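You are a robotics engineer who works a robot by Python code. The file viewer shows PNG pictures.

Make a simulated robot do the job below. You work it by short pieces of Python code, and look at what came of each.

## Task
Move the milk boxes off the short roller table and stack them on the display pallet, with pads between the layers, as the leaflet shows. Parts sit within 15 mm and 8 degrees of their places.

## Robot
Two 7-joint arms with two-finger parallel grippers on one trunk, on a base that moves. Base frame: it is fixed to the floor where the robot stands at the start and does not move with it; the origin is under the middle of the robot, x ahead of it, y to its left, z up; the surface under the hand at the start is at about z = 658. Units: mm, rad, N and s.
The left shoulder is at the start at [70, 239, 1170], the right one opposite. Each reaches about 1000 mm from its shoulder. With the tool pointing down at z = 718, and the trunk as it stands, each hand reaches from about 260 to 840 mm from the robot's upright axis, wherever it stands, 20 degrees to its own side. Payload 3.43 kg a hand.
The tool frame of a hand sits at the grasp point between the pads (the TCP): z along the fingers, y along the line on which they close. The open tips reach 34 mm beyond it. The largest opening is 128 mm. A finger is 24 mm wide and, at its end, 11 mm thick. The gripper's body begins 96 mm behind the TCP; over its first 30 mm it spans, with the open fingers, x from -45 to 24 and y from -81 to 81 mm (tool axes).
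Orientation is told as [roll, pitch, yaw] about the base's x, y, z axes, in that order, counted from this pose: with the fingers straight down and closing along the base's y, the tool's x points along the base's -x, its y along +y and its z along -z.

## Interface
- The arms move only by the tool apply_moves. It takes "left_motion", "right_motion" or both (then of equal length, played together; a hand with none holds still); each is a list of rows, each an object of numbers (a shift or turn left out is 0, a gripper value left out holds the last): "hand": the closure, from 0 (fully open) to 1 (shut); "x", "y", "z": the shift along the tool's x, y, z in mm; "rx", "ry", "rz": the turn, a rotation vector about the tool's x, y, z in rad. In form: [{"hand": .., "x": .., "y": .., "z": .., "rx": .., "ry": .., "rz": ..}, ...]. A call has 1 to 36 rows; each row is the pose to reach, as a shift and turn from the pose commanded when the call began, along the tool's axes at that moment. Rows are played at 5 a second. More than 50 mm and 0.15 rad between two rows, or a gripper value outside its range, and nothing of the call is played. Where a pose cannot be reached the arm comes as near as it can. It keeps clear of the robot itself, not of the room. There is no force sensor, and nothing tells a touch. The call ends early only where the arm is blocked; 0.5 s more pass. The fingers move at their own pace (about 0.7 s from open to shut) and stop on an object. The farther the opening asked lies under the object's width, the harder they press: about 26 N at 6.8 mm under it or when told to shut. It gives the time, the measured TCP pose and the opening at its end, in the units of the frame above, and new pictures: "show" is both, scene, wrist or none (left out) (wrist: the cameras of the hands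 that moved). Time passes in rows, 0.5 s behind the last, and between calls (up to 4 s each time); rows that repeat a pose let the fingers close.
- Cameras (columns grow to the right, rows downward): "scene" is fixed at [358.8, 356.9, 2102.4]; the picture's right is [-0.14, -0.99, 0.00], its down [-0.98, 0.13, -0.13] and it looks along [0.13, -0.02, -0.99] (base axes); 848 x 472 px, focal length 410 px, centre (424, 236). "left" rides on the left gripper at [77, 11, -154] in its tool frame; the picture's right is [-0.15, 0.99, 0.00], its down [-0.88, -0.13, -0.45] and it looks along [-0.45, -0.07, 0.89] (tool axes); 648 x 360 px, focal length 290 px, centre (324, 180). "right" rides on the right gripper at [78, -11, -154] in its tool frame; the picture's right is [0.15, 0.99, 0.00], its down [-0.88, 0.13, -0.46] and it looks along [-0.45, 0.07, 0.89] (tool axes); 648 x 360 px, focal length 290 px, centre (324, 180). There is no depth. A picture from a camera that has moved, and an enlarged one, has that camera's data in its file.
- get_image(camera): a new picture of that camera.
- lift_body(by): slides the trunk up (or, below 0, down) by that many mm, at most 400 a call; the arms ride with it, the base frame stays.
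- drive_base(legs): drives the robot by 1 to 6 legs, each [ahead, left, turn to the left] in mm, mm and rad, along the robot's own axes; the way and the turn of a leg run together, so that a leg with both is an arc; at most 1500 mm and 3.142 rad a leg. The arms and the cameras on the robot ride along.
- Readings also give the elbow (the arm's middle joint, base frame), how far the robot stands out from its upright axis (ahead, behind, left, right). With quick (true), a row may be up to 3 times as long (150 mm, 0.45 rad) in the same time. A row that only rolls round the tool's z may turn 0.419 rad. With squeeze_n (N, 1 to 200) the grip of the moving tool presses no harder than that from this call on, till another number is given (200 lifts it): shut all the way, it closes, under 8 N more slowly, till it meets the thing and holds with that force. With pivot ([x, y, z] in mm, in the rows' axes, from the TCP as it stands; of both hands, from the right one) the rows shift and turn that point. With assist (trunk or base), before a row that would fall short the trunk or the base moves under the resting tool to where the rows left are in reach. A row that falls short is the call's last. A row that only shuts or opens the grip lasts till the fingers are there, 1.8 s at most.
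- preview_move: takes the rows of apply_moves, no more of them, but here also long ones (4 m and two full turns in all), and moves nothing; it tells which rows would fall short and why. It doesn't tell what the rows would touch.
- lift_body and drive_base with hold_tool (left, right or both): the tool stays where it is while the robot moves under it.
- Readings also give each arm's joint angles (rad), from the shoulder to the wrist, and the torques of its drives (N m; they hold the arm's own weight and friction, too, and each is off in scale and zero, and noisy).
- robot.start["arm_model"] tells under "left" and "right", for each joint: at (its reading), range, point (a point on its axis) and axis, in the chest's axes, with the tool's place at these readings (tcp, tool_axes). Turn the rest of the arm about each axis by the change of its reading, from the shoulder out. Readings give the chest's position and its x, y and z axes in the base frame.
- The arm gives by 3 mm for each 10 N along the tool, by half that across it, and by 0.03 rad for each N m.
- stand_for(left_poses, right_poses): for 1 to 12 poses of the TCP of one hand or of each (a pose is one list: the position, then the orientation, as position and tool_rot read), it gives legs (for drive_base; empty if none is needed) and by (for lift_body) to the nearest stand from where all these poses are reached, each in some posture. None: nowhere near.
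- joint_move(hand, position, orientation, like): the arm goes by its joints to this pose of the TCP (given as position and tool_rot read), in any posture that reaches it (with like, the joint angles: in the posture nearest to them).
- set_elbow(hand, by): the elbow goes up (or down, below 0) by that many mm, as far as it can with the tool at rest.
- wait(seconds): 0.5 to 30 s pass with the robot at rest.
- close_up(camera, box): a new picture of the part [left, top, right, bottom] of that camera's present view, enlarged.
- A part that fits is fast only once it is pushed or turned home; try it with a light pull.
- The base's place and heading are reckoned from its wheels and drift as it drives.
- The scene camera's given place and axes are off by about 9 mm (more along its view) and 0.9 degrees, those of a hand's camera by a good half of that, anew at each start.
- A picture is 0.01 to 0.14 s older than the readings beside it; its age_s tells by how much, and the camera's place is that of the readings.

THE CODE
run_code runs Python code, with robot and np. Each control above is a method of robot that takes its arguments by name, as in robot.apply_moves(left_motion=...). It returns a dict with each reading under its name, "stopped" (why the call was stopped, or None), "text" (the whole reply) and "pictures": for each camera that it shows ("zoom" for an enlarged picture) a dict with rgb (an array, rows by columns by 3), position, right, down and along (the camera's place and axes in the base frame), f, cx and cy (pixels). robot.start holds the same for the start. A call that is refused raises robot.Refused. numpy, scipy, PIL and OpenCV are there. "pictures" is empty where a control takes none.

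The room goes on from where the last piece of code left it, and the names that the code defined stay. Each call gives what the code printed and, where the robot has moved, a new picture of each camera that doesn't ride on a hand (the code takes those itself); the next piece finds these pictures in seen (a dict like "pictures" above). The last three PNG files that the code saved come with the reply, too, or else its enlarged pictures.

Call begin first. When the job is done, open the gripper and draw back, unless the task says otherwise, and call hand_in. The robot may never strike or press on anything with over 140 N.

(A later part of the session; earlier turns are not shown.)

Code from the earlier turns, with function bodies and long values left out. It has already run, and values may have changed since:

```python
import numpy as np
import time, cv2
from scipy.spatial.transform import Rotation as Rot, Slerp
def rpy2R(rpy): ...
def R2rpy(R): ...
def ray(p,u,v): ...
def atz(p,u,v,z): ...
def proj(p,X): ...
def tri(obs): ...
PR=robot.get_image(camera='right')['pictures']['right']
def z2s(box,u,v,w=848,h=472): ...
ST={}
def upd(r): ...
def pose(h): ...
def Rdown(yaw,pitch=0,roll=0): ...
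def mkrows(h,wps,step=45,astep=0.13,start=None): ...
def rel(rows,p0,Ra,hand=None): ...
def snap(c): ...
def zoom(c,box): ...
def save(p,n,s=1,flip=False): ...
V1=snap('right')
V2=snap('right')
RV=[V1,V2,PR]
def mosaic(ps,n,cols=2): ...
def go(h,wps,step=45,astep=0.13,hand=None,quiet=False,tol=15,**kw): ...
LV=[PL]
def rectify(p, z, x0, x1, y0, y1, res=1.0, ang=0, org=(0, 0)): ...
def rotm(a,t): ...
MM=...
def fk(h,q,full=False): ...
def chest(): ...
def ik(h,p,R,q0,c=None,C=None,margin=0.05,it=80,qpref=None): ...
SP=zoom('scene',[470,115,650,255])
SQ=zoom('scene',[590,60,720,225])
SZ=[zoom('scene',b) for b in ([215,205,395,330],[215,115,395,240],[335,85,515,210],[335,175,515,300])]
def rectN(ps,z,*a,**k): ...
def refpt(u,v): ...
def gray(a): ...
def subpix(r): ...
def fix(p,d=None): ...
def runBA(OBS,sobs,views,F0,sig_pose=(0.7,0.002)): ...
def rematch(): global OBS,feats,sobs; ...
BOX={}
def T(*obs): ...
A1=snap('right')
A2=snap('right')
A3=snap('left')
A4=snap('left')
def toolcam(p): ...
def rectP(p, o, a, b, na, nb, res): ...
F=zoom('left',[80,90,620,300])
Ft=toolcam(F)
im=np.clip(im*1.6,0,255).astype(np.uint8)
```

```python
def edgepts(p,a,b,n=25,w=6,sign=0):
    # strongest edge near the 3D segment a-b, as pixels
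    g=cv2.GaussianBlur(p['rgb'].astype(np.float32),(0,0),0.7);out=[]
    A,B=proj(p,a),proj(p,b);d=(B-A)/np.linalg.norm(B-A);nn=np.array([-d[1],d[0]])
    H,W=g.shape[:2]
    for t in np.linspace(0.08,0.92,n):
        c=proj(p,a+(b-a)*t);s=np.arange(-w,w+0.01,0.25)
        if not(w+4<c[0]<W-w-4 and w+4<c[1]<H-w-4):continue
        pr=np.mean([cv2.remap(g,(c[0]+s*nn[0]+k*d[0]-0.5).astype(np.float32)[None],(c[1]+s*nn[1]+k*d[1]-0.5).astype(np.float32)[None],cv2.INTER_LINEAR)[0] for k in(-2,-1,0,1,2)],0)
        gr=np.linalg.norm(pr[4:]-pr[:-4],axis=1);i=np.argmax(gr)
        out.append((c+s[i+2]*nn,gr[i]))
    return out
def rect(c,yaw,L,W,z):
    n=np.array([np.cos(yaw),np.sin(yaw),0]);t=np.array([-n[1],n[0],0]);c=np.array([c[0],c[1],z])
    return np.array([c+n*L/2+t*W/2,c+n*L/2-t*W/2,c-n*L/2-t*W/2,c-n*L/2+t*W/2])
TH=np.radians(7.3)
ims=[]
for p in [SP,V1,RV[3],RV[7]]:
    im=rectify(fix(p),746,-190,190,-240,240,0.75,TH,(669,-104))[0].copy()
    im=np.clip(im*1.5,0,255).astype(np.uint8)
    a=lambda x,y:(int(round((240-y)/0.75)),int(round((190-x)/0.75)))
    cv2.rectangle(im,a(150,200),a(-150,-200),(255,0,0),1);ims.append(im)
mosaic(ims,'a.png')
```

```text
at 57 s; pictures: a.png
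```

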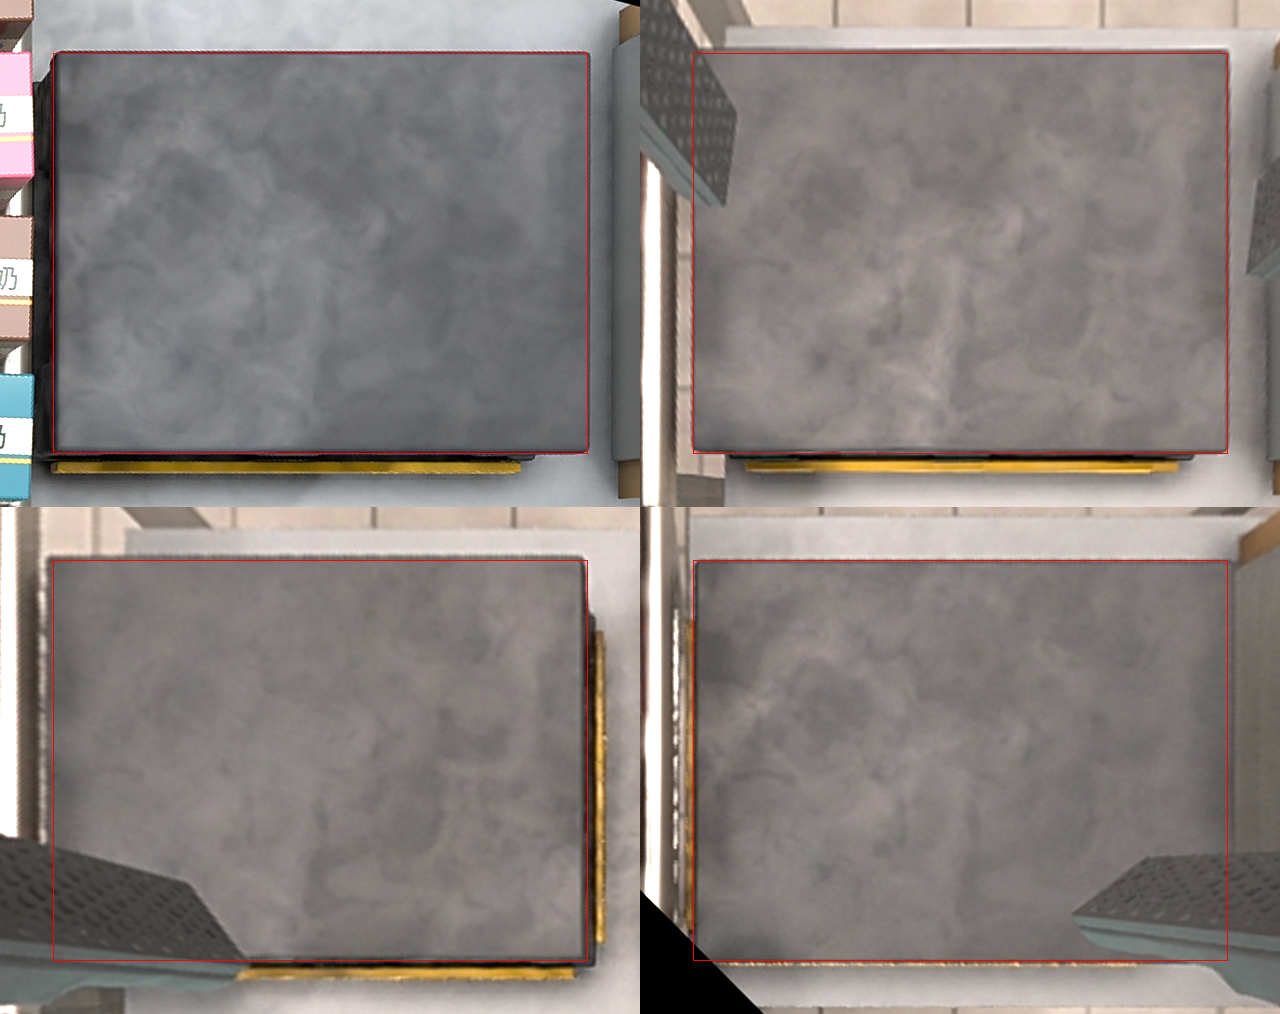

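```python
PC=np.array([669.3,-104.3]);ZP=745.
NV=np.array([np.cos(TH),np.sin(TH)]);TV=np.array([-NV[1],NV[0]])
def W(u,v,z): # pallet frame -> world
    return np.r_[PC+u*NV+v*TV,z]
def U(p): d=np.array(p[:2])-PC;return np.array([d@NV,d@TV])
print('base now',U([0,0]))
for n,b in BOX.items(): print(n,U(b['p']),end='; ')
def Rz(a): return Rot.from_euler('z',a).as_matrix()
def poses():
    L=[]
    for n in('A1','A3','B1','B5','C1','C2','C5','D1','D2','D5'):
        for z in(870,1010): L.append((n,np.r_[BOX[n]['p'][:2],z],TH+np.pi/2))
    for u,v,yaw,z in[(43,153,0,855),(43,-153,0,855),(-98,98,1,855),(-98,-98,1,855),(98,-98,1,970),(-43,-153,0,970),(-43,153,0,970),(43,-153,0,1085),(43,-153,0,1210),(-98,98,1,1210)]:
        L.append((f'P{u},{v}',W(u,v,z),TH+yaw*np.pi/2))
    return L
def score(bu,bv,hd,cz,verbose=False):
    c=W(bu,bv,cz);C=Rz(hd);worst=9;out=[]
    for n,p,yaw in poses():
        best=(-9,None)
        for q0 in([1.2,0.5,-1.2,1.4,-1.2,1.5,0],[0.3,0.8,-0.6,1.6,-1.0,1.4,0]):
            q,e,ea,P=ik('left',p,Rdown(yaw),q0,c,C,margin=0.0,it=50,qpref=np.array(q0))
            rg=MM['left']['rng'];mg=min((q-rg[:,0]).min(),(rg[:,1]-q).min(),q[3]-0.35)
            if e>2 or ea>0.01: mg=-e/100-ea
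            if mg>best[0]:best=(mg,q,P[3])
        out.append((n,p[2],best))
        if verbose: print(n,p[2],round(best[0],2),np.round(best[1],2).tolist(),best[2])
    out.sort(key=lambda o:o[2][0]);return [(o[0],o[1],round(o[2][0],2)) for o in out[:4]]
t0=time.time();print()
for bu,bv,hd in[(-550,330,-0.6),(-550,330,-0.3),(-550,250,-0.6),(-550,400,-0.9),(-570,330,-0.6)]:
    print(bu,bv,hd,score(bu,bv,hd,1330),time.time()-t0)
```

```text
base now [-650.6  188.5]
A1 [-143.1  976.4]; A2 [-36.7 976.2]; A3 [ 71.5 976.9]; B1 [-142.9  764.2]; B2 [-36.7 764.1]; B3 [ 70.5 763.3]; B4 [177.6 763.4]; B5 [285.2 763.7]; C1 [-147.   551.6]; C2 [-37.5 552.3]; C3 [ 69.6 551.6]; C4 [177.3 550.9]; C5 [284.4 551.2]; D1 [-144.6  339.2]; D2 [-38.2 338.5]; D3 [ 69.5 338.4]; D4 [176.6 338.5]; D5 [283.7 338. ]; 
-550 330 -0.6 [('C1', np.float64(1010.0), np.float64(-0.63)), ('D1', np.float64(1010.0), np.float64(-0.49)), ('P43,-153', np.float64(855.0), np.float64(-0.02)), ('C1', np.float64(870.0), np.float64(0.0))] 1.0254759788513184
-550 330 -0.3 [('P43,-153', np.float64(855.0), np.float64(-1.12)), ('P43,-153', np.float64(1210.0), np.float64(-0.74)), ('P43,-153', np.float64(1085.0), np.float64(-0.55)), ('P98,-98', np.float64(970.0), np.float64(-0.41))] 2.0981485843658447
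-550 250 -0.6 [('D1', np.float64(1010.0), np.float64(-0.72)), ('C1', np.float64(1010.0), np.float64(-0.31)), ('B5', np.float64(870.0), np.float64(-0.17)), ('D1', np.float64(870.0), np.float64(-0.07))] 3.128460645675659
-550 400 -0.9 [('C1', np.float64(1010.0), np.float64(-0.84)), ('D1', np.float64(1010.0), np.float64(-0.66)), ('C1', np.float64(870.0), np.float64(-0.17)), ('C2', np.float64(1010.0), np.float64(-0.08))] 4.169433832168579
-570 330 -0.6 [('C1', np.float64(1010.0), np.float64(-0.5)), ('D1', np.float64(1010.0), np.float64(-0.36)), ('P43,-153', np.float64(855.0), np.float64(-0.09)), ('C1', np.float64(870.0), np.float64(0.04))] 5.165759801864624
at 57 s; pictures: none, as the robot has not moved
```

```python
LL,WW,HH,PT=194.,84.,110.,4.
G=18.0;VP=[1.5*(WW+G),0.5*(WW+G),-0.5*(WW+G),-1.5*(WW+G)]
def places(layer):
    z=ZP+HH+(layer-1)*(HH+PT);s=-1 if layer==2 else 1
    return [(s*43,v,0,z) for v in VP]+[(-s*100,v,1,z) for v in(98,-98)]
PH={1:['D1','D2','C2','C3','C1','D3'],2:['D4','C5','D5','C4','B4','B2'],3:['A2','A3','B3','B5','A1','B1']}
def poses2(layer):
    L=[]
    for n in PH[layer]:
        for z in(870,1010): L.append((n,np.r_[BOX[n]['p'][:2],z],TH+np.pi/2))
    pl=places(layer)
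    for u,v,k,z in [pl[0],pl[3],pl[4],pl[5]]:
        for dz in(0,135): L.append((f'P{u},{v}',W(u,v,z+dz),TH+k*np.pi/2))
    return L
def score(L,bu,bv,hd,cz,verbose=False):
    c=W(bu,bv,cz);C=Rz(hd);out=[]
    for n,p,yaw in L:
        best=(-9,None)
        for q0 in([1.2,0.5,-1.2,1.4,-1.2,1.5,0],[0.5,0.8,-0.8,1.6,-1.0,1.4,0]):
            q,e,ea,P=ik('left',p,Rdown(yaw),q0,c,C,margin=0.0,it=45,qpref=np.array(q0))
            rg=MM['left']['rng'];mg=min((q-rg[:,0]).min(),(rg[:,1]-q).min(),(q[3]-0.45))
            if e>2 or ea>0.01: mg=-e/100-ea
            if mg>best[0]:best=(mg,q,P[3])
        out.append((n,p[2],best))
        if verbose: print(n,p[2],round(best[0],2),np.round(best[1],2).tolist(),best[2])
    out.sort(key=lambda o:o[2][0]);return [(o[0],int(o[1]),float(round(o[2][0],2))) for o in out[:3]]
for layer,cz,cands in[(1,1250,[(-650,188,0),(-650,188,-0.3),(-650,188,-0.6),(-620,120,-0.3),(-620,120,-0.5),(-620,188,-0.6),(-650,120,-0.6),(-600,60,-0.2)]),(2,1300,[(-550,250,-0.6),(-550,300,-0.7),(-550,300,-0.9),(-550,350,-0.9),(-550,250,-0.9)]),(3,1330,[(-550,330,-0.6),(-550,330,-0.8),(-550,400,-0.9),(-550,360,-0.8),(-550,300,-0.7)])]:
    for cd in cands: print(layer,cd,score(poses2(layer),*cd,cz))
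```

```text
1 (-650, 188, 0) [('P43,-153.0', 855, -2.07), ('P43,-153.0', 990, -0.58), ('P-100,-98', 855, 0.14)]
1 (-650, 188, -0.3) [('P43,-153.0', 855, -0.28), ('D1', 1010, 0.12), ('P43,-153.0', 990, 0.13)]
1 (-650, 188, -0.6) [('D1', 1010, -0.09), ('D1', 870, 0.06), ('C1', 1010, 0.19)]
1 (-620, 120, -0.3) [('D1', 1010, 0.02), ('D1', 870, 0.12), ('C1', 1010, 0.26)]
1 (-620, 120, -0.5) [('D1', 1010, -0.16), ('D1', 870, 0.04), ('P-100,98', 990, 0.18)]
1 (-620, 188, -0.6) [('D1', 1010, -0.32), ('D1', 870, -0.04), ('C1', 1010, 0.12)]
1 (-650, 120, -0.6) [('D1', 1010, 0.0), ('D1', 870, 0.1), ('C1', 1010, 0.16)]
1 (-600, 60, -0.2) [('D1', 1010, 0.05), ('D1', 870, 0.14), ('P-100,98', 990, 0.27)]
2 (-550, 250, -0.6) [('P-43,153.0', 1104, 0.19), ('B2', 1010, 0.21), ('P100,98', 1104, 0.23)]
2 (-550, 300, -0.7) [('B2', 1010, 0.12), ('P-43,153.0', 1104, 0.2), ('P100,98', 1104, 0.23)]
2 (-550, 300, -0.9) [('B2', 1010, 0.0), ('P-43,153.0', 1104, 0.11), ('P-43,153.0', 969, 0.14)]
2 (-550, 350, -0.9) [('B2', 1010, 0.0), ('P-43,153.0', 1104, 0.21), ('P100,98', 1104, 0.23)]
2 (-550, 250, -0.9) [('B2', 1010, 0.0), ('P-43,153.0', 1104, 0.02), ('B2', 870, 0.04)]
3 (-550, 330, -0.6) [('A1', 1010, 0.02), ('P43,153.0', 1218, 0.08), ('P-100,98', 1218, 0.18)]
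3 (-550, 330, -0.8) [('A1', 1010, 0.0), ('A2', 1010, 0.0), ('P43,153.0', 1218, 0.05)]
3 (-550, 400, -0.9) [('A2', 870, 0.0), ('A2', 1010, 0.0), ('A1', 1010, 0.0)]
3 (-550, 360, -0.8) [('A2', 1010, 0.0), ('A1', 1010, 0.0), ('P43,153.0', 1218, 0.06)]
3 (-550, 300, -0.7) [('A1', 1010, 0.0), ('A1', 870, 0.02), ('B1', 1010, 0.04)]
at 57 s; pictures: none, as the robot has not moved
```

```python
def jmove(h,p,R,q0,show=True):
    q,e,ea,P=ik(h,p,R,q0,qpref=np.array(q0,float));print('ik',np.round(q,2).tolist(),round(e,1),round(ea,3),'elbow',P[3])
    try:
        r=upd(robot.joint_move(hand=h,position=[float(x) for x in p],orientation=[float(x) for x in R2rpy(R)],like=[float(x) for x in q]))
        print(h,pose(h)[0],ST[h+'_joint angles'],ST[h+'_elbow']);return True
    except robot.Refused as ex: print('refused',ex);return False
go('right',[([400,-500,1250],Rdown(-0.8))])
jmove('right',[300,-620,1200],Rdown(-1.9),[1.2,1.2,-1.2,1.6,-1.2,1.5,0])
go('left',[([300,650,1150],Rdown(2.2)),([520,420,1120],Rdown(TH+np.pi/2))])
print(ST['left_joint angles'],ST['left_elbow'])
```

```text
right at [ 401.8 -499.  1249.6] rpy [ -0.1   0.3 -45.6] err [ 1.8  1.  -0.4] open 127.8
ik [1.36, 1.85, -1.01, 2.03, -1.36, 1.87, -1.01] 0.2 0.001 elbow [ -18.8 -661.5 1331.7]
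right [ 300.6 -620.1 1200.5] [1.302, 1.871, -0.983, 2.03, -1.346, 1.833, -1.031] [-21.9, -656.7, 1343.8]
left at [ 521.1  418.2 1119.1] rpy [ 0.1  0.2 97.4] err [ 1.1 -1.8 -0.9] open 127.9
[1.253, 1.152, -0.993, 1.96, -1.581, 1.876, -0.674] [267.5, 620.4, 1253.8]
at 68 s; pictures: scene
```

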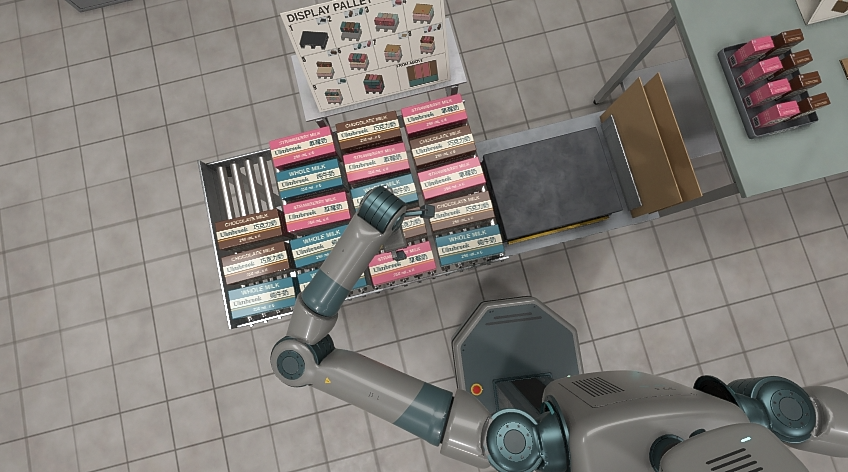

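```python
go('left',[([780,400,1130],Rdown(0.13,-0.35))])
print(ST['left_joint angles'])
LF=snap('left');save(LF,'a.png',2,True)
```

```text
left at [ 779.5  402.8 1134.2] rpy [  0.1 -20.3   7.5] err [-0.5  2.8  4.2] open 127.9
[1.473, 0.789, -1.216, 1.325, -1.92, 1.538, -2.529]
at 72 s; pictures: scene, a.png
```

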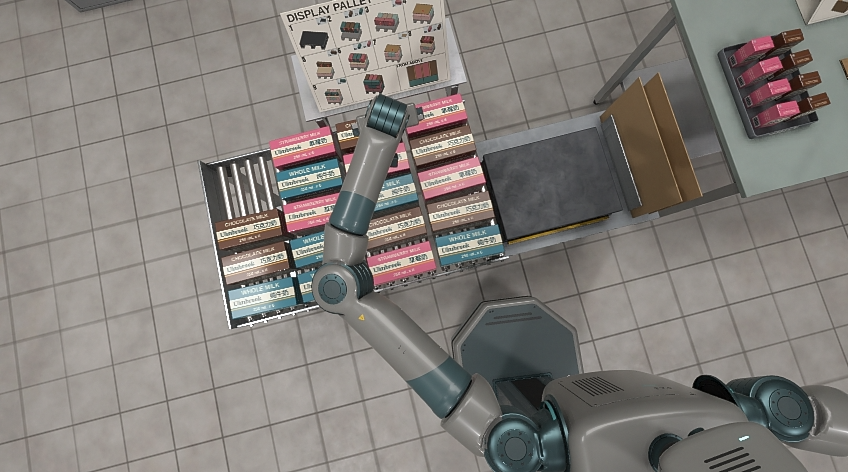

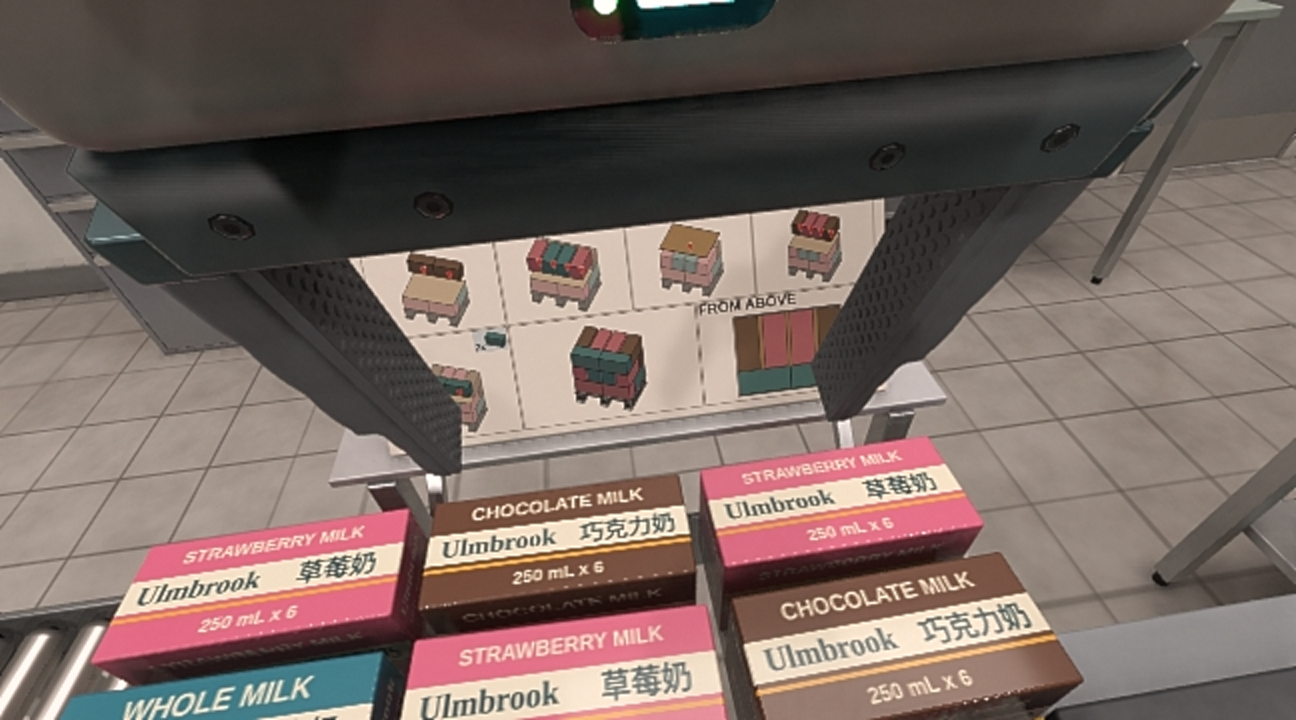

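```python
go('left',[([810,340,1130],Rdown(0.13,-0.55))])
LF=snap('left');save(LF,'a.png',2,True)
def zf(c,l,t,r,b,n,s=2): # box in the flipped 2x picture
    p=zoom(c,[648-r/2,360-b/2,648-l/2,360-t/2]);save(p,n,s,True);return p
```

```text
left at [ 810.5  339.2 1128.9] rpy [  0.1 -31.3   7.4] err [ 0.5 -0.8 -1.1] open 127.9
at 73 s; pictures: scene, a.png
```

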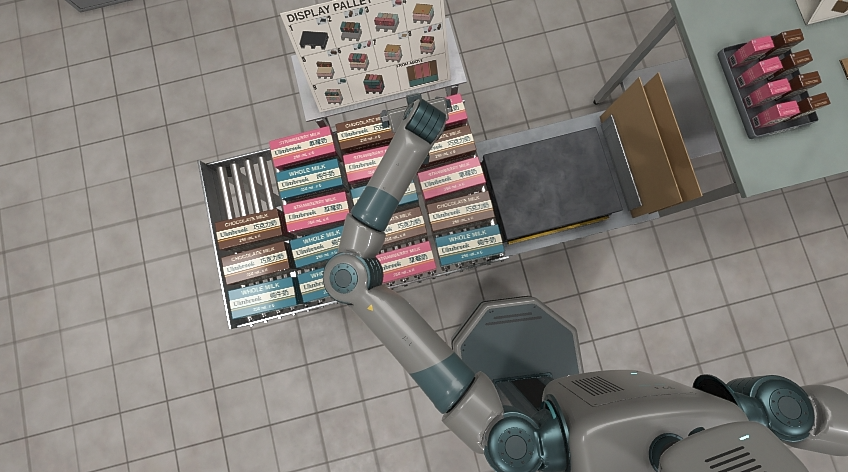

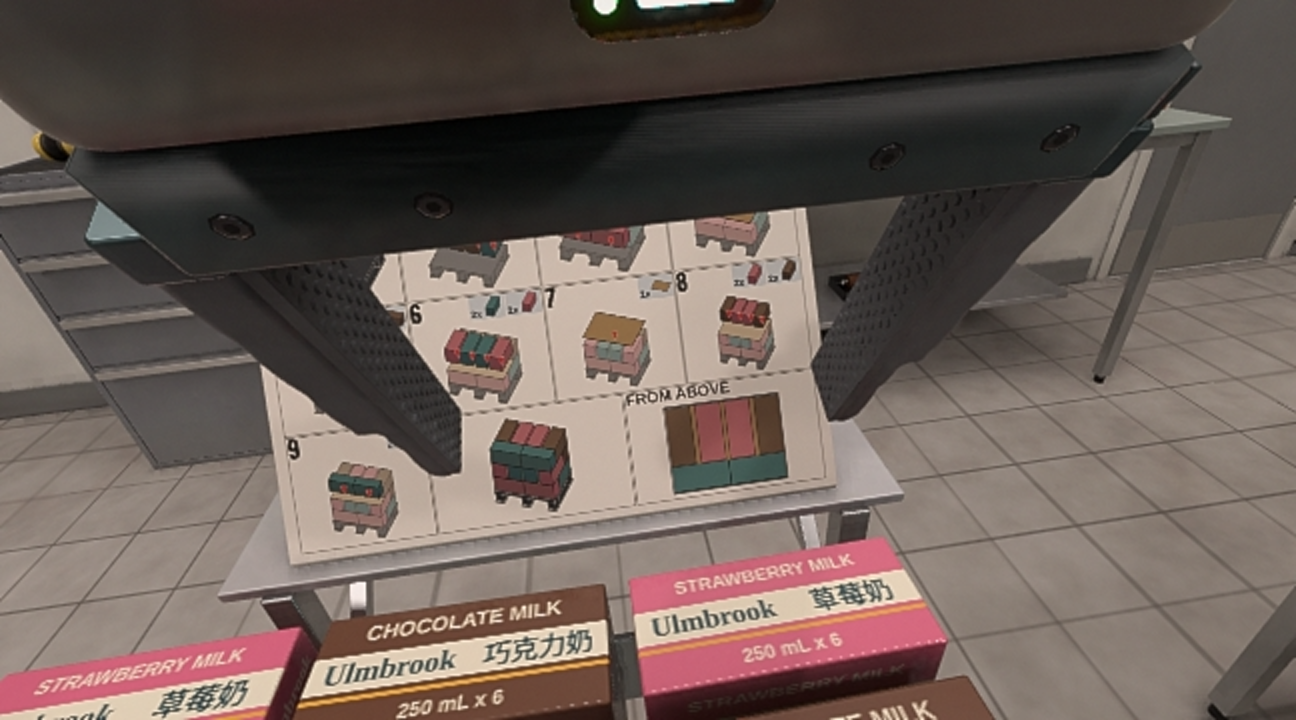

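```python
LA=zf('left',620,380,836,504,'a.png');LB=zf('left',424,404,640,524,'b.png');LC=zf('left',420,280,800,410,'c.png')
```

```text
at 73 s; pictures: a.png, b.png, c.png
```

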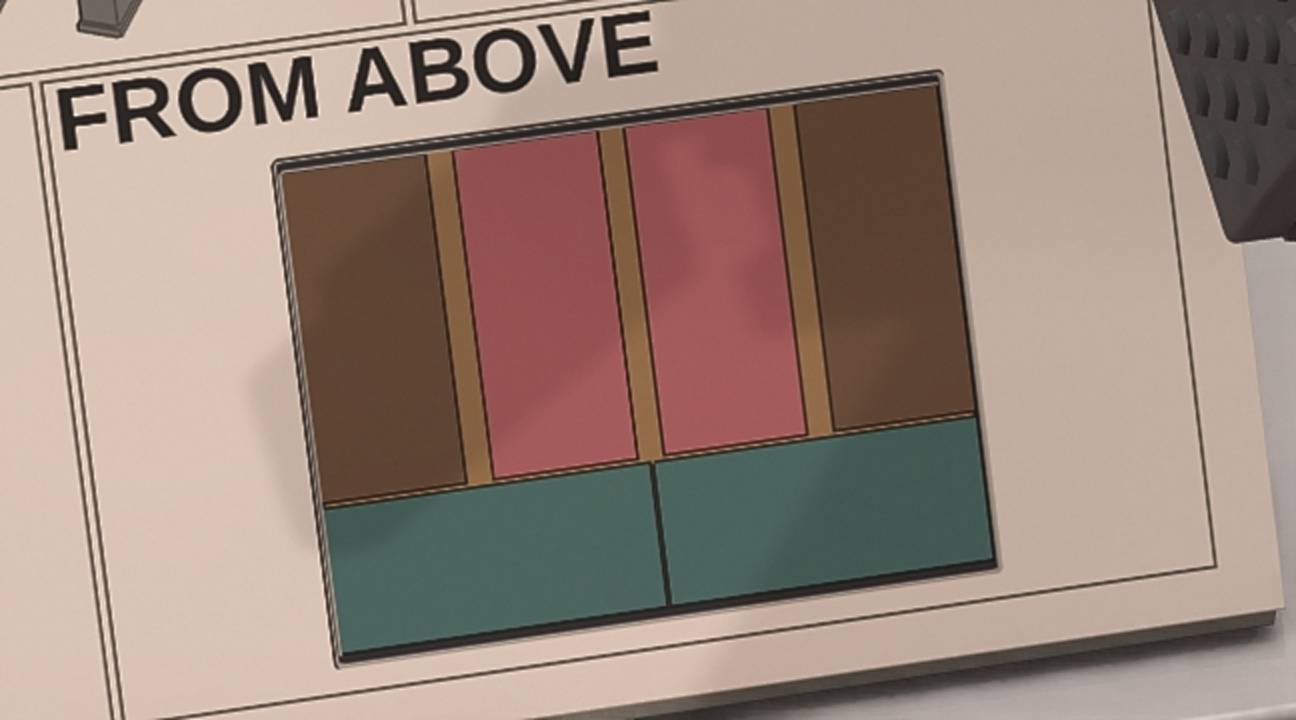

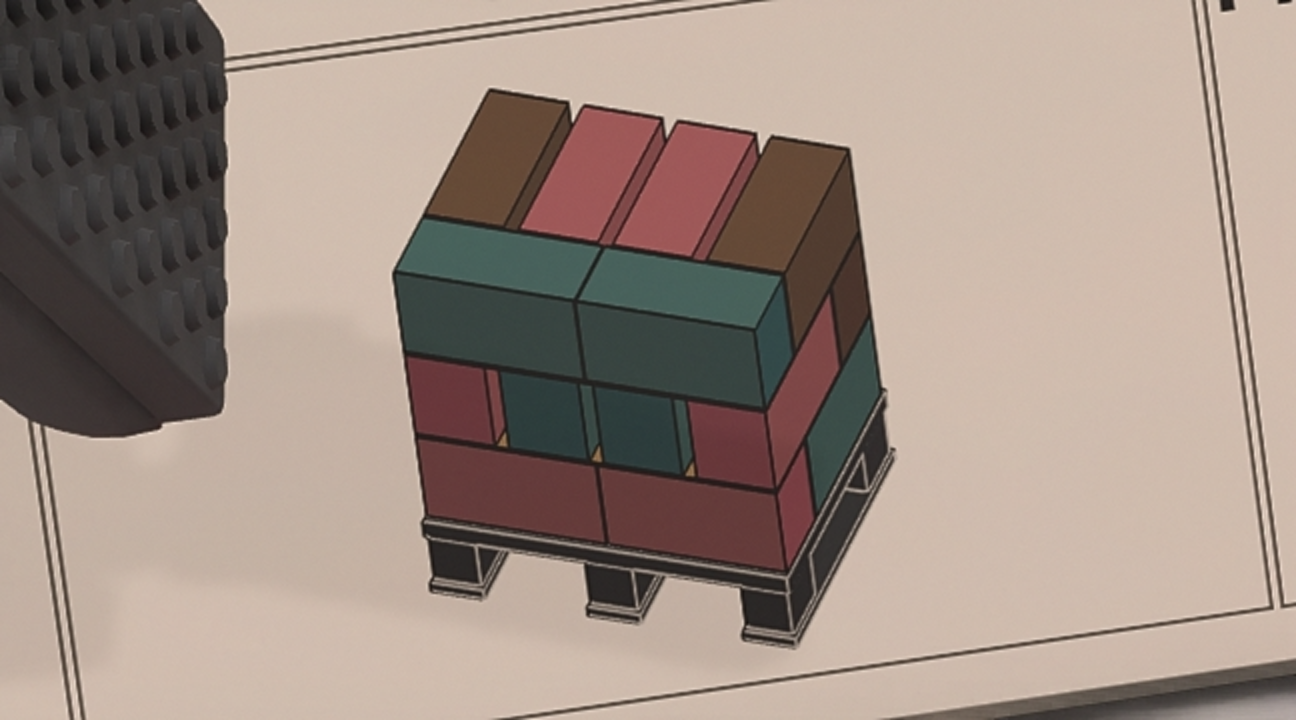

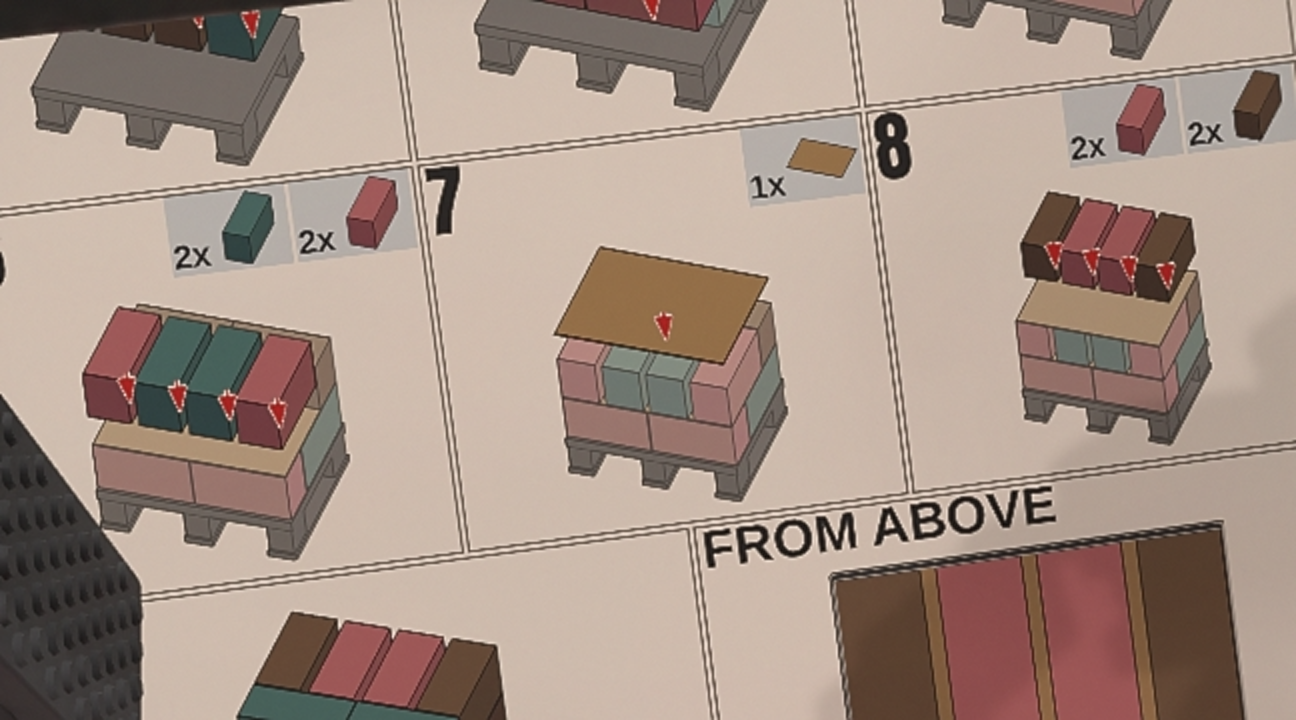

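```python
src=np.float32([(272,160),(941,70),(1000,570),(337,669)]);dst=np.float32([(0,0),(400,0),(400,300),(0,300)])
Hm=cv2.getPerspectiveTransform(src,dst)
for nme,pts in dict(b1=[(283,174),(427,155),(467,483),(324,502)],b2=[(453,151),(597,131),(638,458),(493,479)],b3=[(624,128),(768,109),(808,434),(664,455)],b4=[(794,105),(937,85),(974,412),(834,431)],t1=[(325,509),(651,463),(667,605),(342,653)],t2=[(655,463),(975,417),(993,559),(671,604)]).items():
    q=cv2.perspectiveTransform(np.float32([pts]),Hm)[0];print(nme,'u',150-q[:,1],'v',200-q[:,0],'centre',150-q[:,1].mean(),200-q[:,0].mean())
```

```text
b1 u [141.1 140.8 -52.8 -51.8] v [194.7 109.8 110.5 195.2] centre 44.347046 152.55734
b2 u [141.1 141.5 -52.6 -52.6] v [94.4  8.7  8.2 95. ] centre 44.3423 51.576965
b3 u [141.1 140.8 -52.9 -53. ] v [ -7.4 -94.  -94.4  -7.4] centre 43.984665 -50.801712
b4 u [141.1 141.5 -54.1 -53.4] v [-109.7 -196.5 -195.6 -110.2] centre 43.787178 -152.99554
t1 u [ -55.9  -56.6 -141.3 -141.1] v [195.1   0.9   1.7 195.9] centre -98.75215 98.41494
t2 u [ -57.   -57.1 -142.8 -141.1] v [  -1.5 -195.8 -196.6   -0.7] centre -99.51535 -98.634186
at 73 s; pictures: none, as the robot has not moved
```

```python
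go('left',[([600,420,1120],Rdown(TH+np.pi/2+0.35))])
def drive_to(x,y,hd):
    x0,y0,h0=ST['robot x, y, heading'];d=Rz(-h0)@np.array([x-x0,y-y0,0])
    r=upd(robot.drive_base(legs=[[float(d[0]),float(d[1]),0.0],[0,0,float(hd-h0)]]));print('base',ST['robot x, y, heading'],r['stopped']);return r
r=drive_to(0,-70,-0.35)
print(pose('left')[0],np.degrees(ST['left_tool_rot']),ST['chest position'])
```

```text
left at [ 599.6  421.3 1118.8] rpy [ -0.1   0.3 117.1] err [-0.4  1.3 -1.2] open 127.9
base [-0.7, -62.9, -0.354] None
[ 709.8  119.1 1118.4] [-0.2  0.2 96.8] [4.6, -69.7, 1293.4]
at 79 s; pictures: scene
```

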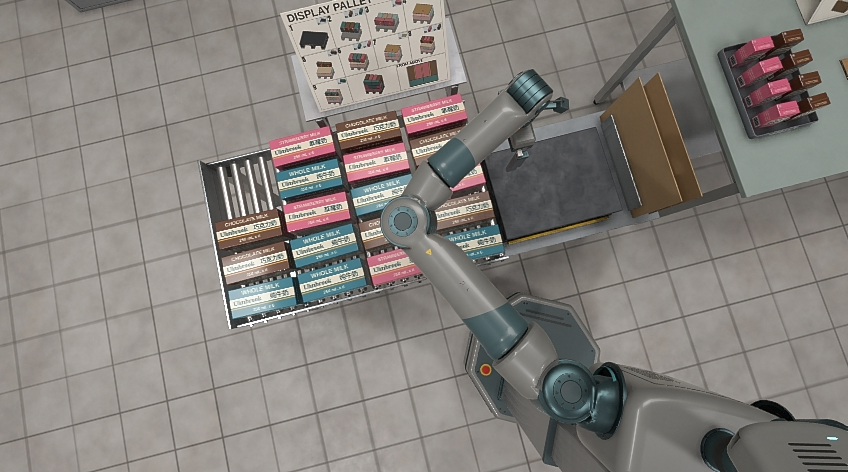

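```python
ZT=869.
OD=dict(t=np.zeros(3),a=0.0)
def o2w(p): return Rz(OD['a'])@np.array(p,float)+OD['t']
def w2o(p): return Rz(-OD['a'])@(np.array(p,float)-OD['t'])
def pose(h): return o2w(ST[h+'_position']),Rz(OD['a'])@rpy2R(ST[h+'_tool_rot'])
def chest(): return o2w(ST['chest position']),Rz(OD['a'])@np.array(ST['chest axes']).T
def wp(p):
    # calibrated picture in the world frame
    q=fix(p)
    if p.get('cam','scene')!='scene':
        q['position']=o2w(q['position'])
        for k in('right','down','along'):q[k]=Rz(OD['a'])@q[k]
    return q
def jmove(h,p,R,q0):
    q,e,ea,P=ik(h,p,R,q0,qpref=np.array(q0,float));print('ik',np.round(q,2).tolist(),round(e,1),round(ea,3),'elbow',P[3])
    try:
        r=upd(robot.joint_move(hand=h,position=[float(x) for x in w2o(p)],orientation=[float(x) for x in R2rpy(Rz(-OD['a'])@R)],like=[float(x) for x in q]))
        print(h,pose(h)[0],ST[h+'_joint angles'],ST[h+'_elbow']);return True
    except robot.Refused as ex: print('refused',ex);return False
def drive_to(x,y,hd):
    x0,y0,h0=ST['robot x, y, heading'];t=w2o([x,y,0]);d=Rz(-h0)@np.array([t[0]-x0,t[1]-y0,0]);dh=hd-OD['a']-h0
    legs=[[float(d[0]),float(d[1]),0.0]]+([[0,0,float(dh)]] if abs(dh)>0.01 else [])
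    r=upd(robot.drive_base(legs=legs));print('base',ST['robot x, y, heading'],r['stopped']);return r
SZf=[fix(z) for z in SZ]
def patch(p,c,hh,hw,ang=TH,res=1.0):
    im,m=rectify(p,c[2],-hh-0.5,hh,-hw-0.5,hw,res,ang,c[:2]);return im,m.all()
def match(ref,p,c,s,ang=TH,hh=24,hw=26,blur=0.8):
    t=None
    for r_ in ref:
        t,ok=patch(r_,c,hh,hw,ang)
        if ok:break
    else: return None
    w,m=rectify(p,c[2],-hh-s-0.5,hh+s,-hw-s-0.5,hw+s,1.0,ang,c[:2])
    if m.mean()<0.8:return None
    mx,a,b=subpix(cv2.matchTemplate(cv2.GaussianBlur(gray(w),(0,0),0.5),cv2.GaussianBlur(gray(t),(0,0),blur),cv2.TM_CCOEFF_NORMED))
    return mx,np.array(c)+Rz(ang)@np.array([-(a-s),-(b-s),0])
def boxfeats(n):
    b=BOX[n];t=np.array([-np.sin(b['yaw']),np.cos(b['yaw']),0]);return [np.r_[b['p'][:2],ZT]+t*k for k in(-56,0,56)]
LEFT=list(BOX)
def rigid(A,B): # B ~ R A + t
    a,b=A.mean(0),B.mean(0);A0,B0=A-a,B-b
    ang=np.arctan2((A0[:,0]*B0[:,1]-A0[:,1]*B0[:,0]).sum(),(A0[:,:2]*B0[:,:2]).sum())
    t=b-Rz(ang)@a;t[2]=0;return ang,t
def localize(pics,extra=[],s=25,apply=True,names=None):
    for it in range(2):
        A=[];B=[]
        for p in pics:
            q=wp(p)
            for ref,c in [(SZf,c) for n in (LEFT if names is None else names) for c in boxfeats(n)]+extra:
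                m=match(ref,q,c,s if it==0 else 6)
                if m and m[0]>0.85:A.append(m[1]);B.append(c)
        if len(A)<3: print('too few',len(A));return False
        A,B=np.array(A),np.array(B)
        for k in range(3):
            ang,t=rigid(A,B);e=np.linalg.norm((A@Rz(ang).T+t-B)[:,:2],axis=1);keep=e<max(2.0,2.5*np.median(e));A,B=A[keep],B[keep]
        print('n',len(A),'shift',(B-A).mean(0)[:2],'ang deg',round(np.degrees(ang),2),'res',round(float(np.sqrt((e[keep]**2).mean())),2),'at',B.mean(0)[:2])
        if not apply:return True
        OD['t']=Rz(ang)@OD['t']+t;OD['a']+=ang
    return True
P1=snap('left')
go('left',[([560,200,1060],Rdown(TH+np.pi/2))]);P2=snap('left')
go('left',[([560,380,1060],Rdown(TH+0.8))]);P3=snap('left')
for p in(P1,P2,P3):localize([p],apply=False)
localize([P1,P2,P3]);print(OD)
mosaic([P1,P2,P3],'a.png')
```

```text
left at [ 562.4  196.8 1058.5] rpy [-0.1 -0.1 97.3] err [ 2.4 -3.2 -1.5] open 127.9
left at [ 558.7  382.4 1060.4] rpy [ 0.3  0.1 53.3] err [-1.3  2.4  0.4] open 127.9
n 10 shift [-0.7 -1.3] ang deg -0.03 res 0.08 at [674.3 232. ]
n 15 shift [-0.1 -2.3] ang deg -0.15 res 0.8 at [663.8 260.5]
n 20 shift [ 1.8 -0. ] ang deg -0.15 res 0.38 at [619.1 415.9]
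n 45 shift [ 0.6 -1.1] ang deg -0.26 res 1.33 at [646.3 323.2]
n 45 shift [-0.  0.] ang deg -0.0 res 1.33 at [646.3 323.2]
{'t': array([-0.9,  1.9,  0. ]), 'a': np.float64(-0.004541962912656044)}
at 83 s; pictures: scene, a.png
```

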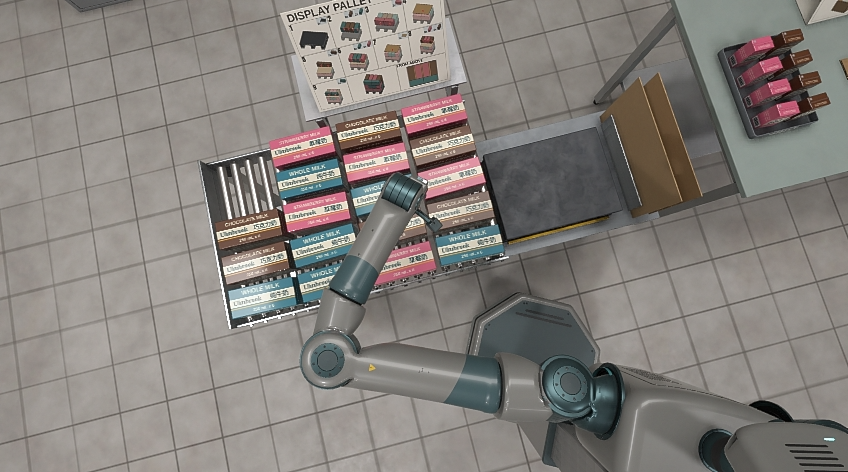

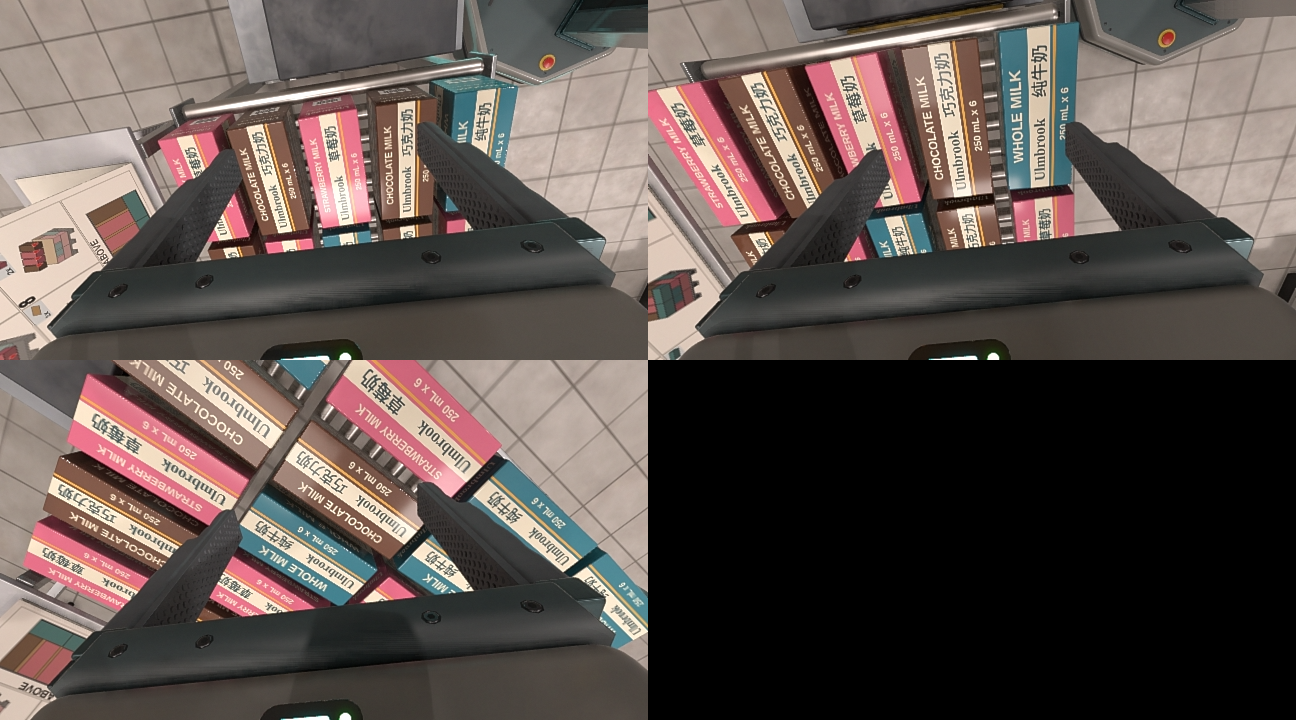

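```python
def localize(pics,extra=[],s=25,apply=True,names=None):
    for it in range(2):
        res=[]
        for p in pics:
            q=wp(p);A=[];B=[]
            for ref,c in [(SZf,c) for n in (LEFT if names is None else names) for c in boxfeats(n)]+extra:
                m=match(ref,q,c,s if it==0 else 6)
                if m and m[0]>0.85:A.append(m[1]);B.append(c)
            if len(A)<4: print('too few',len(A));continue
            A,B=np.array(A),np.array(B)
            for k in range(3):
                ang,t=rigid(A,B);e=np.linalg.norm((A@Rz(ang).T+t-B)[:,:2],axis=1);keep=e<max(1.5,2.5*np.median(e));A,B=A[keep],B[keep]
            print(' n',len(A),'shift',(B-A).mean(0)[:2],'deg',round(np.degrees(ang),2),'res',round(float(np.sqrt((e[keep]**2).mean())),2),'at',B.mean(0)[:2])
            res.append((ang,A.mean(0),B.mean(0),((B-B.mean(0))[:,:2]**2).sum()**0.5))
        if not res:return False
        if not apply:return True
        ang=np.average([r[0] for r in res],weights=[r[3] for r in res]);t=np.mean([r[2]-Rz(ang)@r[1] for r in res],0);t[2]=0
        OD['t']=Rz(ang)@OD['t']+t;OD['a']+=ang
    return True
localize([P1,P2,P3])
def H(op): return float(np.clip(1-op/128.,0,1))
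def settle(h,p,R,tol=0.8,n=3,zfree=False,hand=None):
    for i in range(n):
        pp,RR=pose(h);p2=np.array(p,float).copy()
        if zfree:p2[2]=pp[2]
        if np.linalg.norm(pp-p2)<tol and Rot.from_matrix(RR.T@R).magnitude()<0.004:break
        go(h,[(p2,R)],quiet=True,hand=hand)
    pp,RR=pose(h);return pp-p
def grip(h,op,n=1):
    r=upd(robot.apply_moves(**{h+'_motion':[dict(hand=H(op))]*n}));return ST[h+'_opening']
def boxoff(n,p):
    q=wp(p);d=[]
    for c in boxfeats(n):
        m=match(SZf,q,c,12,BOX[n]['yaw'],hh=22,hw=22,blur=0.5)
        if m and m[0]>0.8:d.append(m[1]-c)
    return np.array(d)
def hover(n,zt=1010):
    b=BOX[n];R=Rdown(b['yaw']+np.pi/2);p0=pose('left')[0]
    wps=[]
    if p0[2]<zt-5:wps.append((np.r_[p0[:2],zt],None))
    wps+=[(np.r_[b['p'][:2],zt],R),(np.r_[b['p'][:2],ZT+60],R,30)]
    if not go('left',wps,hand=H(96),quiet=True):return False
    e=settle('left',np.r_[b['p'][:2],ZT+60],R)
    global HP
    HP=snap('left');d=boxoff(n,HP)
    print(n,'hover err',e,'open',ST['left_opening'],'seen offset (u,v)',[(round(x[:2]@NV,1),round(x[:2]@TV,1)) for x in d],'q',np.round(ST['left_joint angles'],2).tolist())
    b['off']=d.mean(0) if len(d) else None
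    return True
hover('D1');save(HP,'a.png',2)
```

```text
n 10 shift [-0.9 -0.1] deg 0.22 res 0.08 at [674.3 232. ]
 n 15 shift [-0.4 -1.1] deg 0.11 res 0.81 at [663.8 260.5]
 n 20 shift [0.8 0.9] deg 0.11 res 0.38 at [619.1 415.9]
 n 10 shift [-0.9 -0.1] deg 0.09 res 0.08 at [674.3 232. ]
 n 15 shift [-0.3 -1. ] deg -0.02 res 0.8 at [663.8 260.5]
 n 20 shift [1.2 1.1] deg -0.02 res 0.36 at [619.1 415.9]
D1 hover err [ 0.2 -0.8  0.4] open 96.0 seen offset (u,v) [(np.float64(0.9), np.float64(-0.3)), (np.float64(1.0), np.float64(0.1)), (np.float64(1.1), np.float64(0.5))] q [0.92, 1.49, -1.35, 2.35, -1.91, 1.31, -0.23]
at 87 s; pictures: scene, a.png
```

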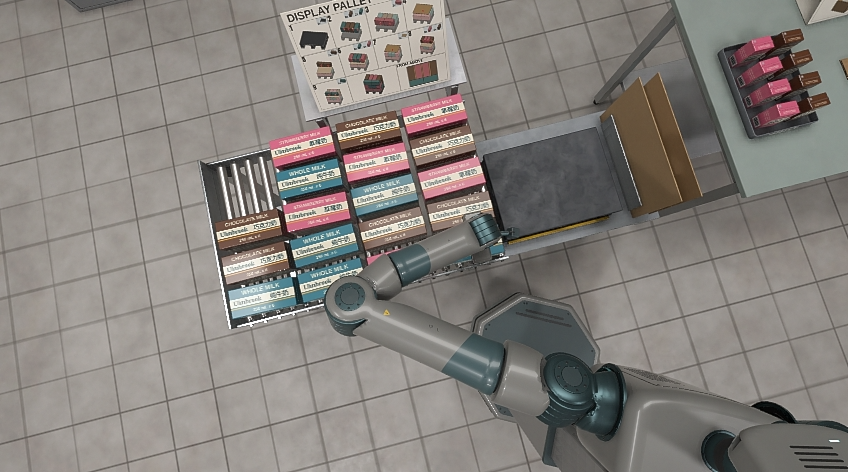

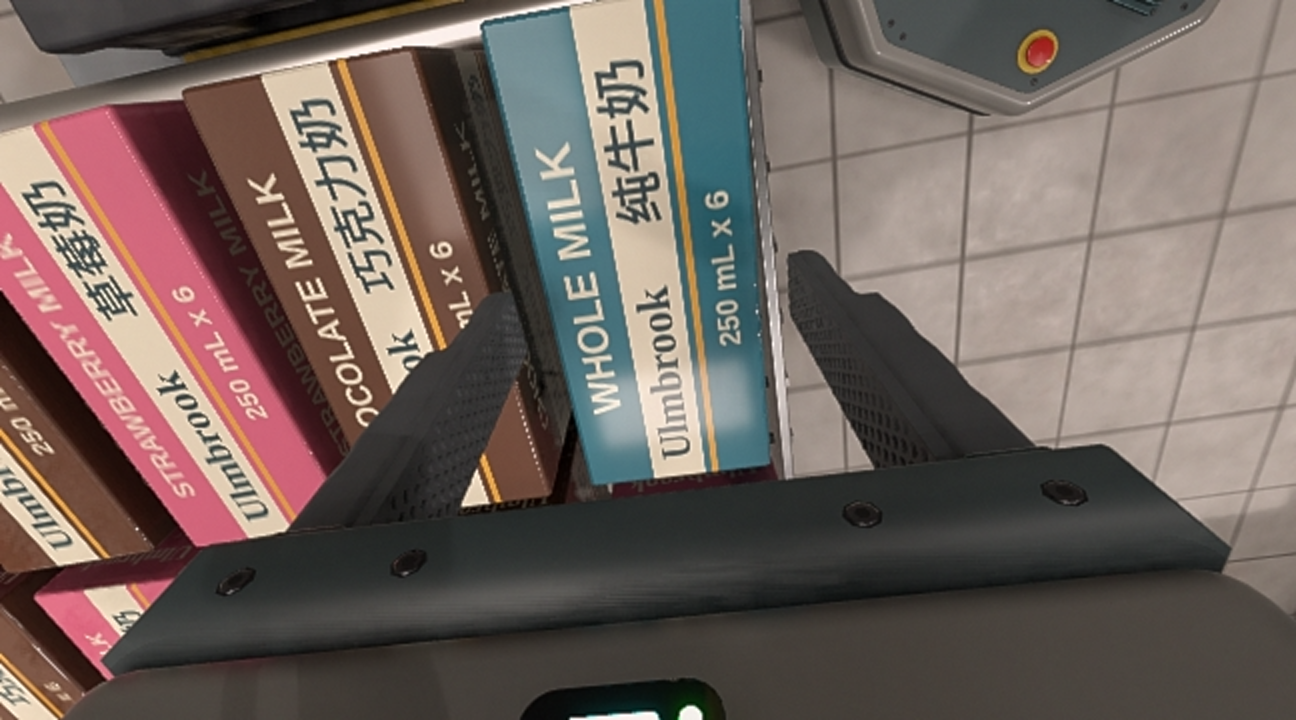

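```python
def grasp(n):
    b=BOX[n];R=Rdown(b['yaw']+np.pi/2);c=np.r_[b['p'][:2],ZT]
    if b.get('off') is not None and np.linalg.norm(b['off'])<6: c=c+b['off']
    go('left',[(c+[0,0,42],R,20)],quiet=True);e1=settle('left',c+[0,0,42],R,tol=1.2,n=1)
    go('left',[(c+[0,0,22],R,10)],quiet=True);e2=pose('left')[0]-c-[0,0,22]
    if e2[2]>3.5 or np.linalg.norm(e2[:2])>4: print('descent off',e2);return False
    go('left',[(c,R,12)],quiet=True);e3=settle('left',c,R,tol=1.2,n=1)
    if e3[2]>3: print('descent off',e3);return False
    grip('left',0);op=grip('left',0)
    p,Rr=pose('left');b['grasp']=(p,Rr)
    print(n,'errs',e1,e2,e3,'closed',op,'tcp',p-c,'rpy',np.round(np.degrees(R2rpy(Rr)),1))
    return 79<op<87
if grasp('D1'):
    G1=snap('left')
    p,R=pose('left');go('left',[(p+[0,0,30],R,10)])
    G2=snap('left');mosaic([G1,G2],'a.png');print(ST['left_joint torques'])
```

```text
D1 errs [-1.6 -0.   2.2] [ 0.   1.3 -0.1] [-0.9 -0.5 -0.2] closed 86.0 tcp [-0.8 -1.4 -1.5] rpy [ 0.1  0.  94.9]
left at [483.  211.2 898.9] rpy [ 0.1  0.  94.9] err [ 0.1 -1.4  1.4] open 86.0
[14.45, 15.24, 11.8, 5.13, 0.02, -0.01, 0.18]
at 95 s; pictures: scene, a.png
```

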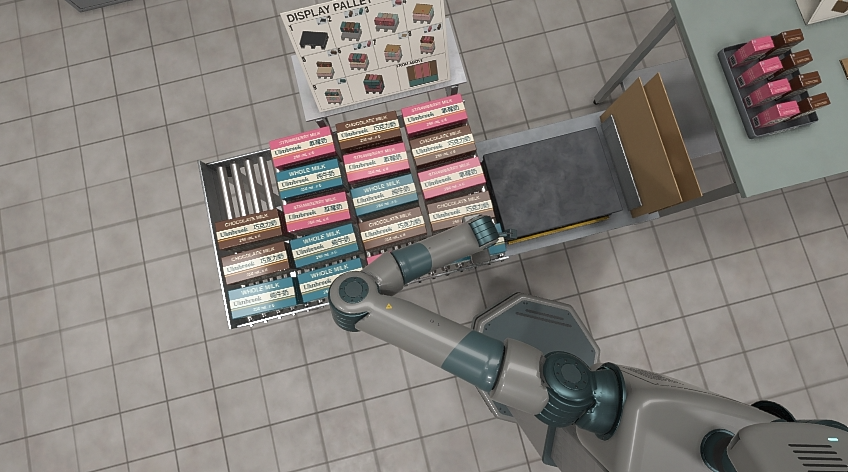

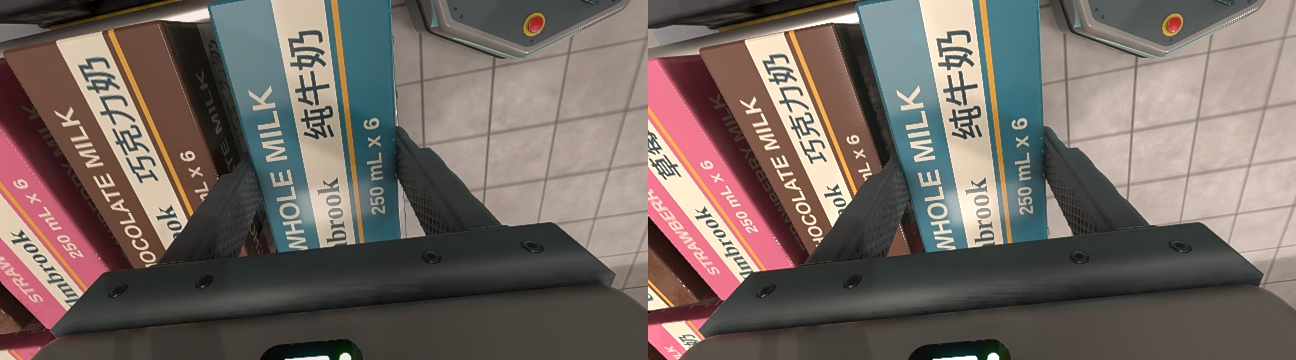

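```python
WW=86.
def inhand(p0,p1):
    a,b=toolcam(p0),toolcam(p1);out=[]
    for x in(60,0):
        t=rectP(a,[x-20,-32,0],[0,1,0],[1,0,0],128,80,0.5);w=rectP(b,[x-30,-42,0],[0,1,0],[1,0,0],168,120,0.5)
        mx,i,j=subpix(cv2.matchTemplate(gray(w),gray(t),cv2.TM_CCOEFF_NORMED));out.append((round(float(mx),2),round(float(i-20)/2,1),round(float(j-20)/2,1)))
    return out
def target(n,u,v,k,zb):
    # TCP pose that puts box n, as grasped, at (u,v) with its bottom at zb
    b=BOX[n];pg,Rg=b['grasp'];c=np.r_[b['p'][:2],ZT]+(b['off'] if b.get('off') is not None else 0)
    d=Rg.T@(c-pg);d[1]=0
    R=Rdown(TH+k*np.pi/2);return W(u,v,zb+HH)-R@d,R
def carry(n,u,v,k,zb,zt,via=[]):
    p0,R0_=pose('left');pt,R=target(n,u,v,k,zb)
    wps=[(np.r_[p0[:2],min(zt,1005)],R0_,25)]
    if zt>1005:wps.append((np.r_[p0[:2],zt],R0_,35))
    wps+=via+[(np.r_[pt[:2],zt],R,35)]
    if not go('left',wps,astep=0.11,quiet=True):return False
    e=settle('left',np.r_[pt[:2],zt],R)
    global CP
    CP=snap('left');print(n,'over place',e,'inhand',inhand(G1,CP),'open',ST['left_opening'],'q',np.round(ST['left_joint angles'],2).tolist())
    return True
if carry('D1',45,-156,0,ZP,1005):
    pt,R=target('D1',45,-156,0,ZP)
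    go('left',[(pt+[0,0,25],R,25)]);print(settle('left',pt+[0,0,25],R))
    save(snap('left'),'a.png',2)
```

```text
D1 over place [-0.1 -1.8 -0.7] inhand [(0.97, -0.5, 3.4), (0.9, 0.0, 3.1)] open 86.0 q [1.4, 0.22, -1.37, 1.04, -1.8, 1.63, -1.86]
left at [ 732.2 -253.1  877.1] rpy [-0.1 -0.3  7.2] err [-0.2  0.4 -1.4] open 86.0
[1.8 0.9 1.1]
at 107 s; pictures: scene, a.png
```

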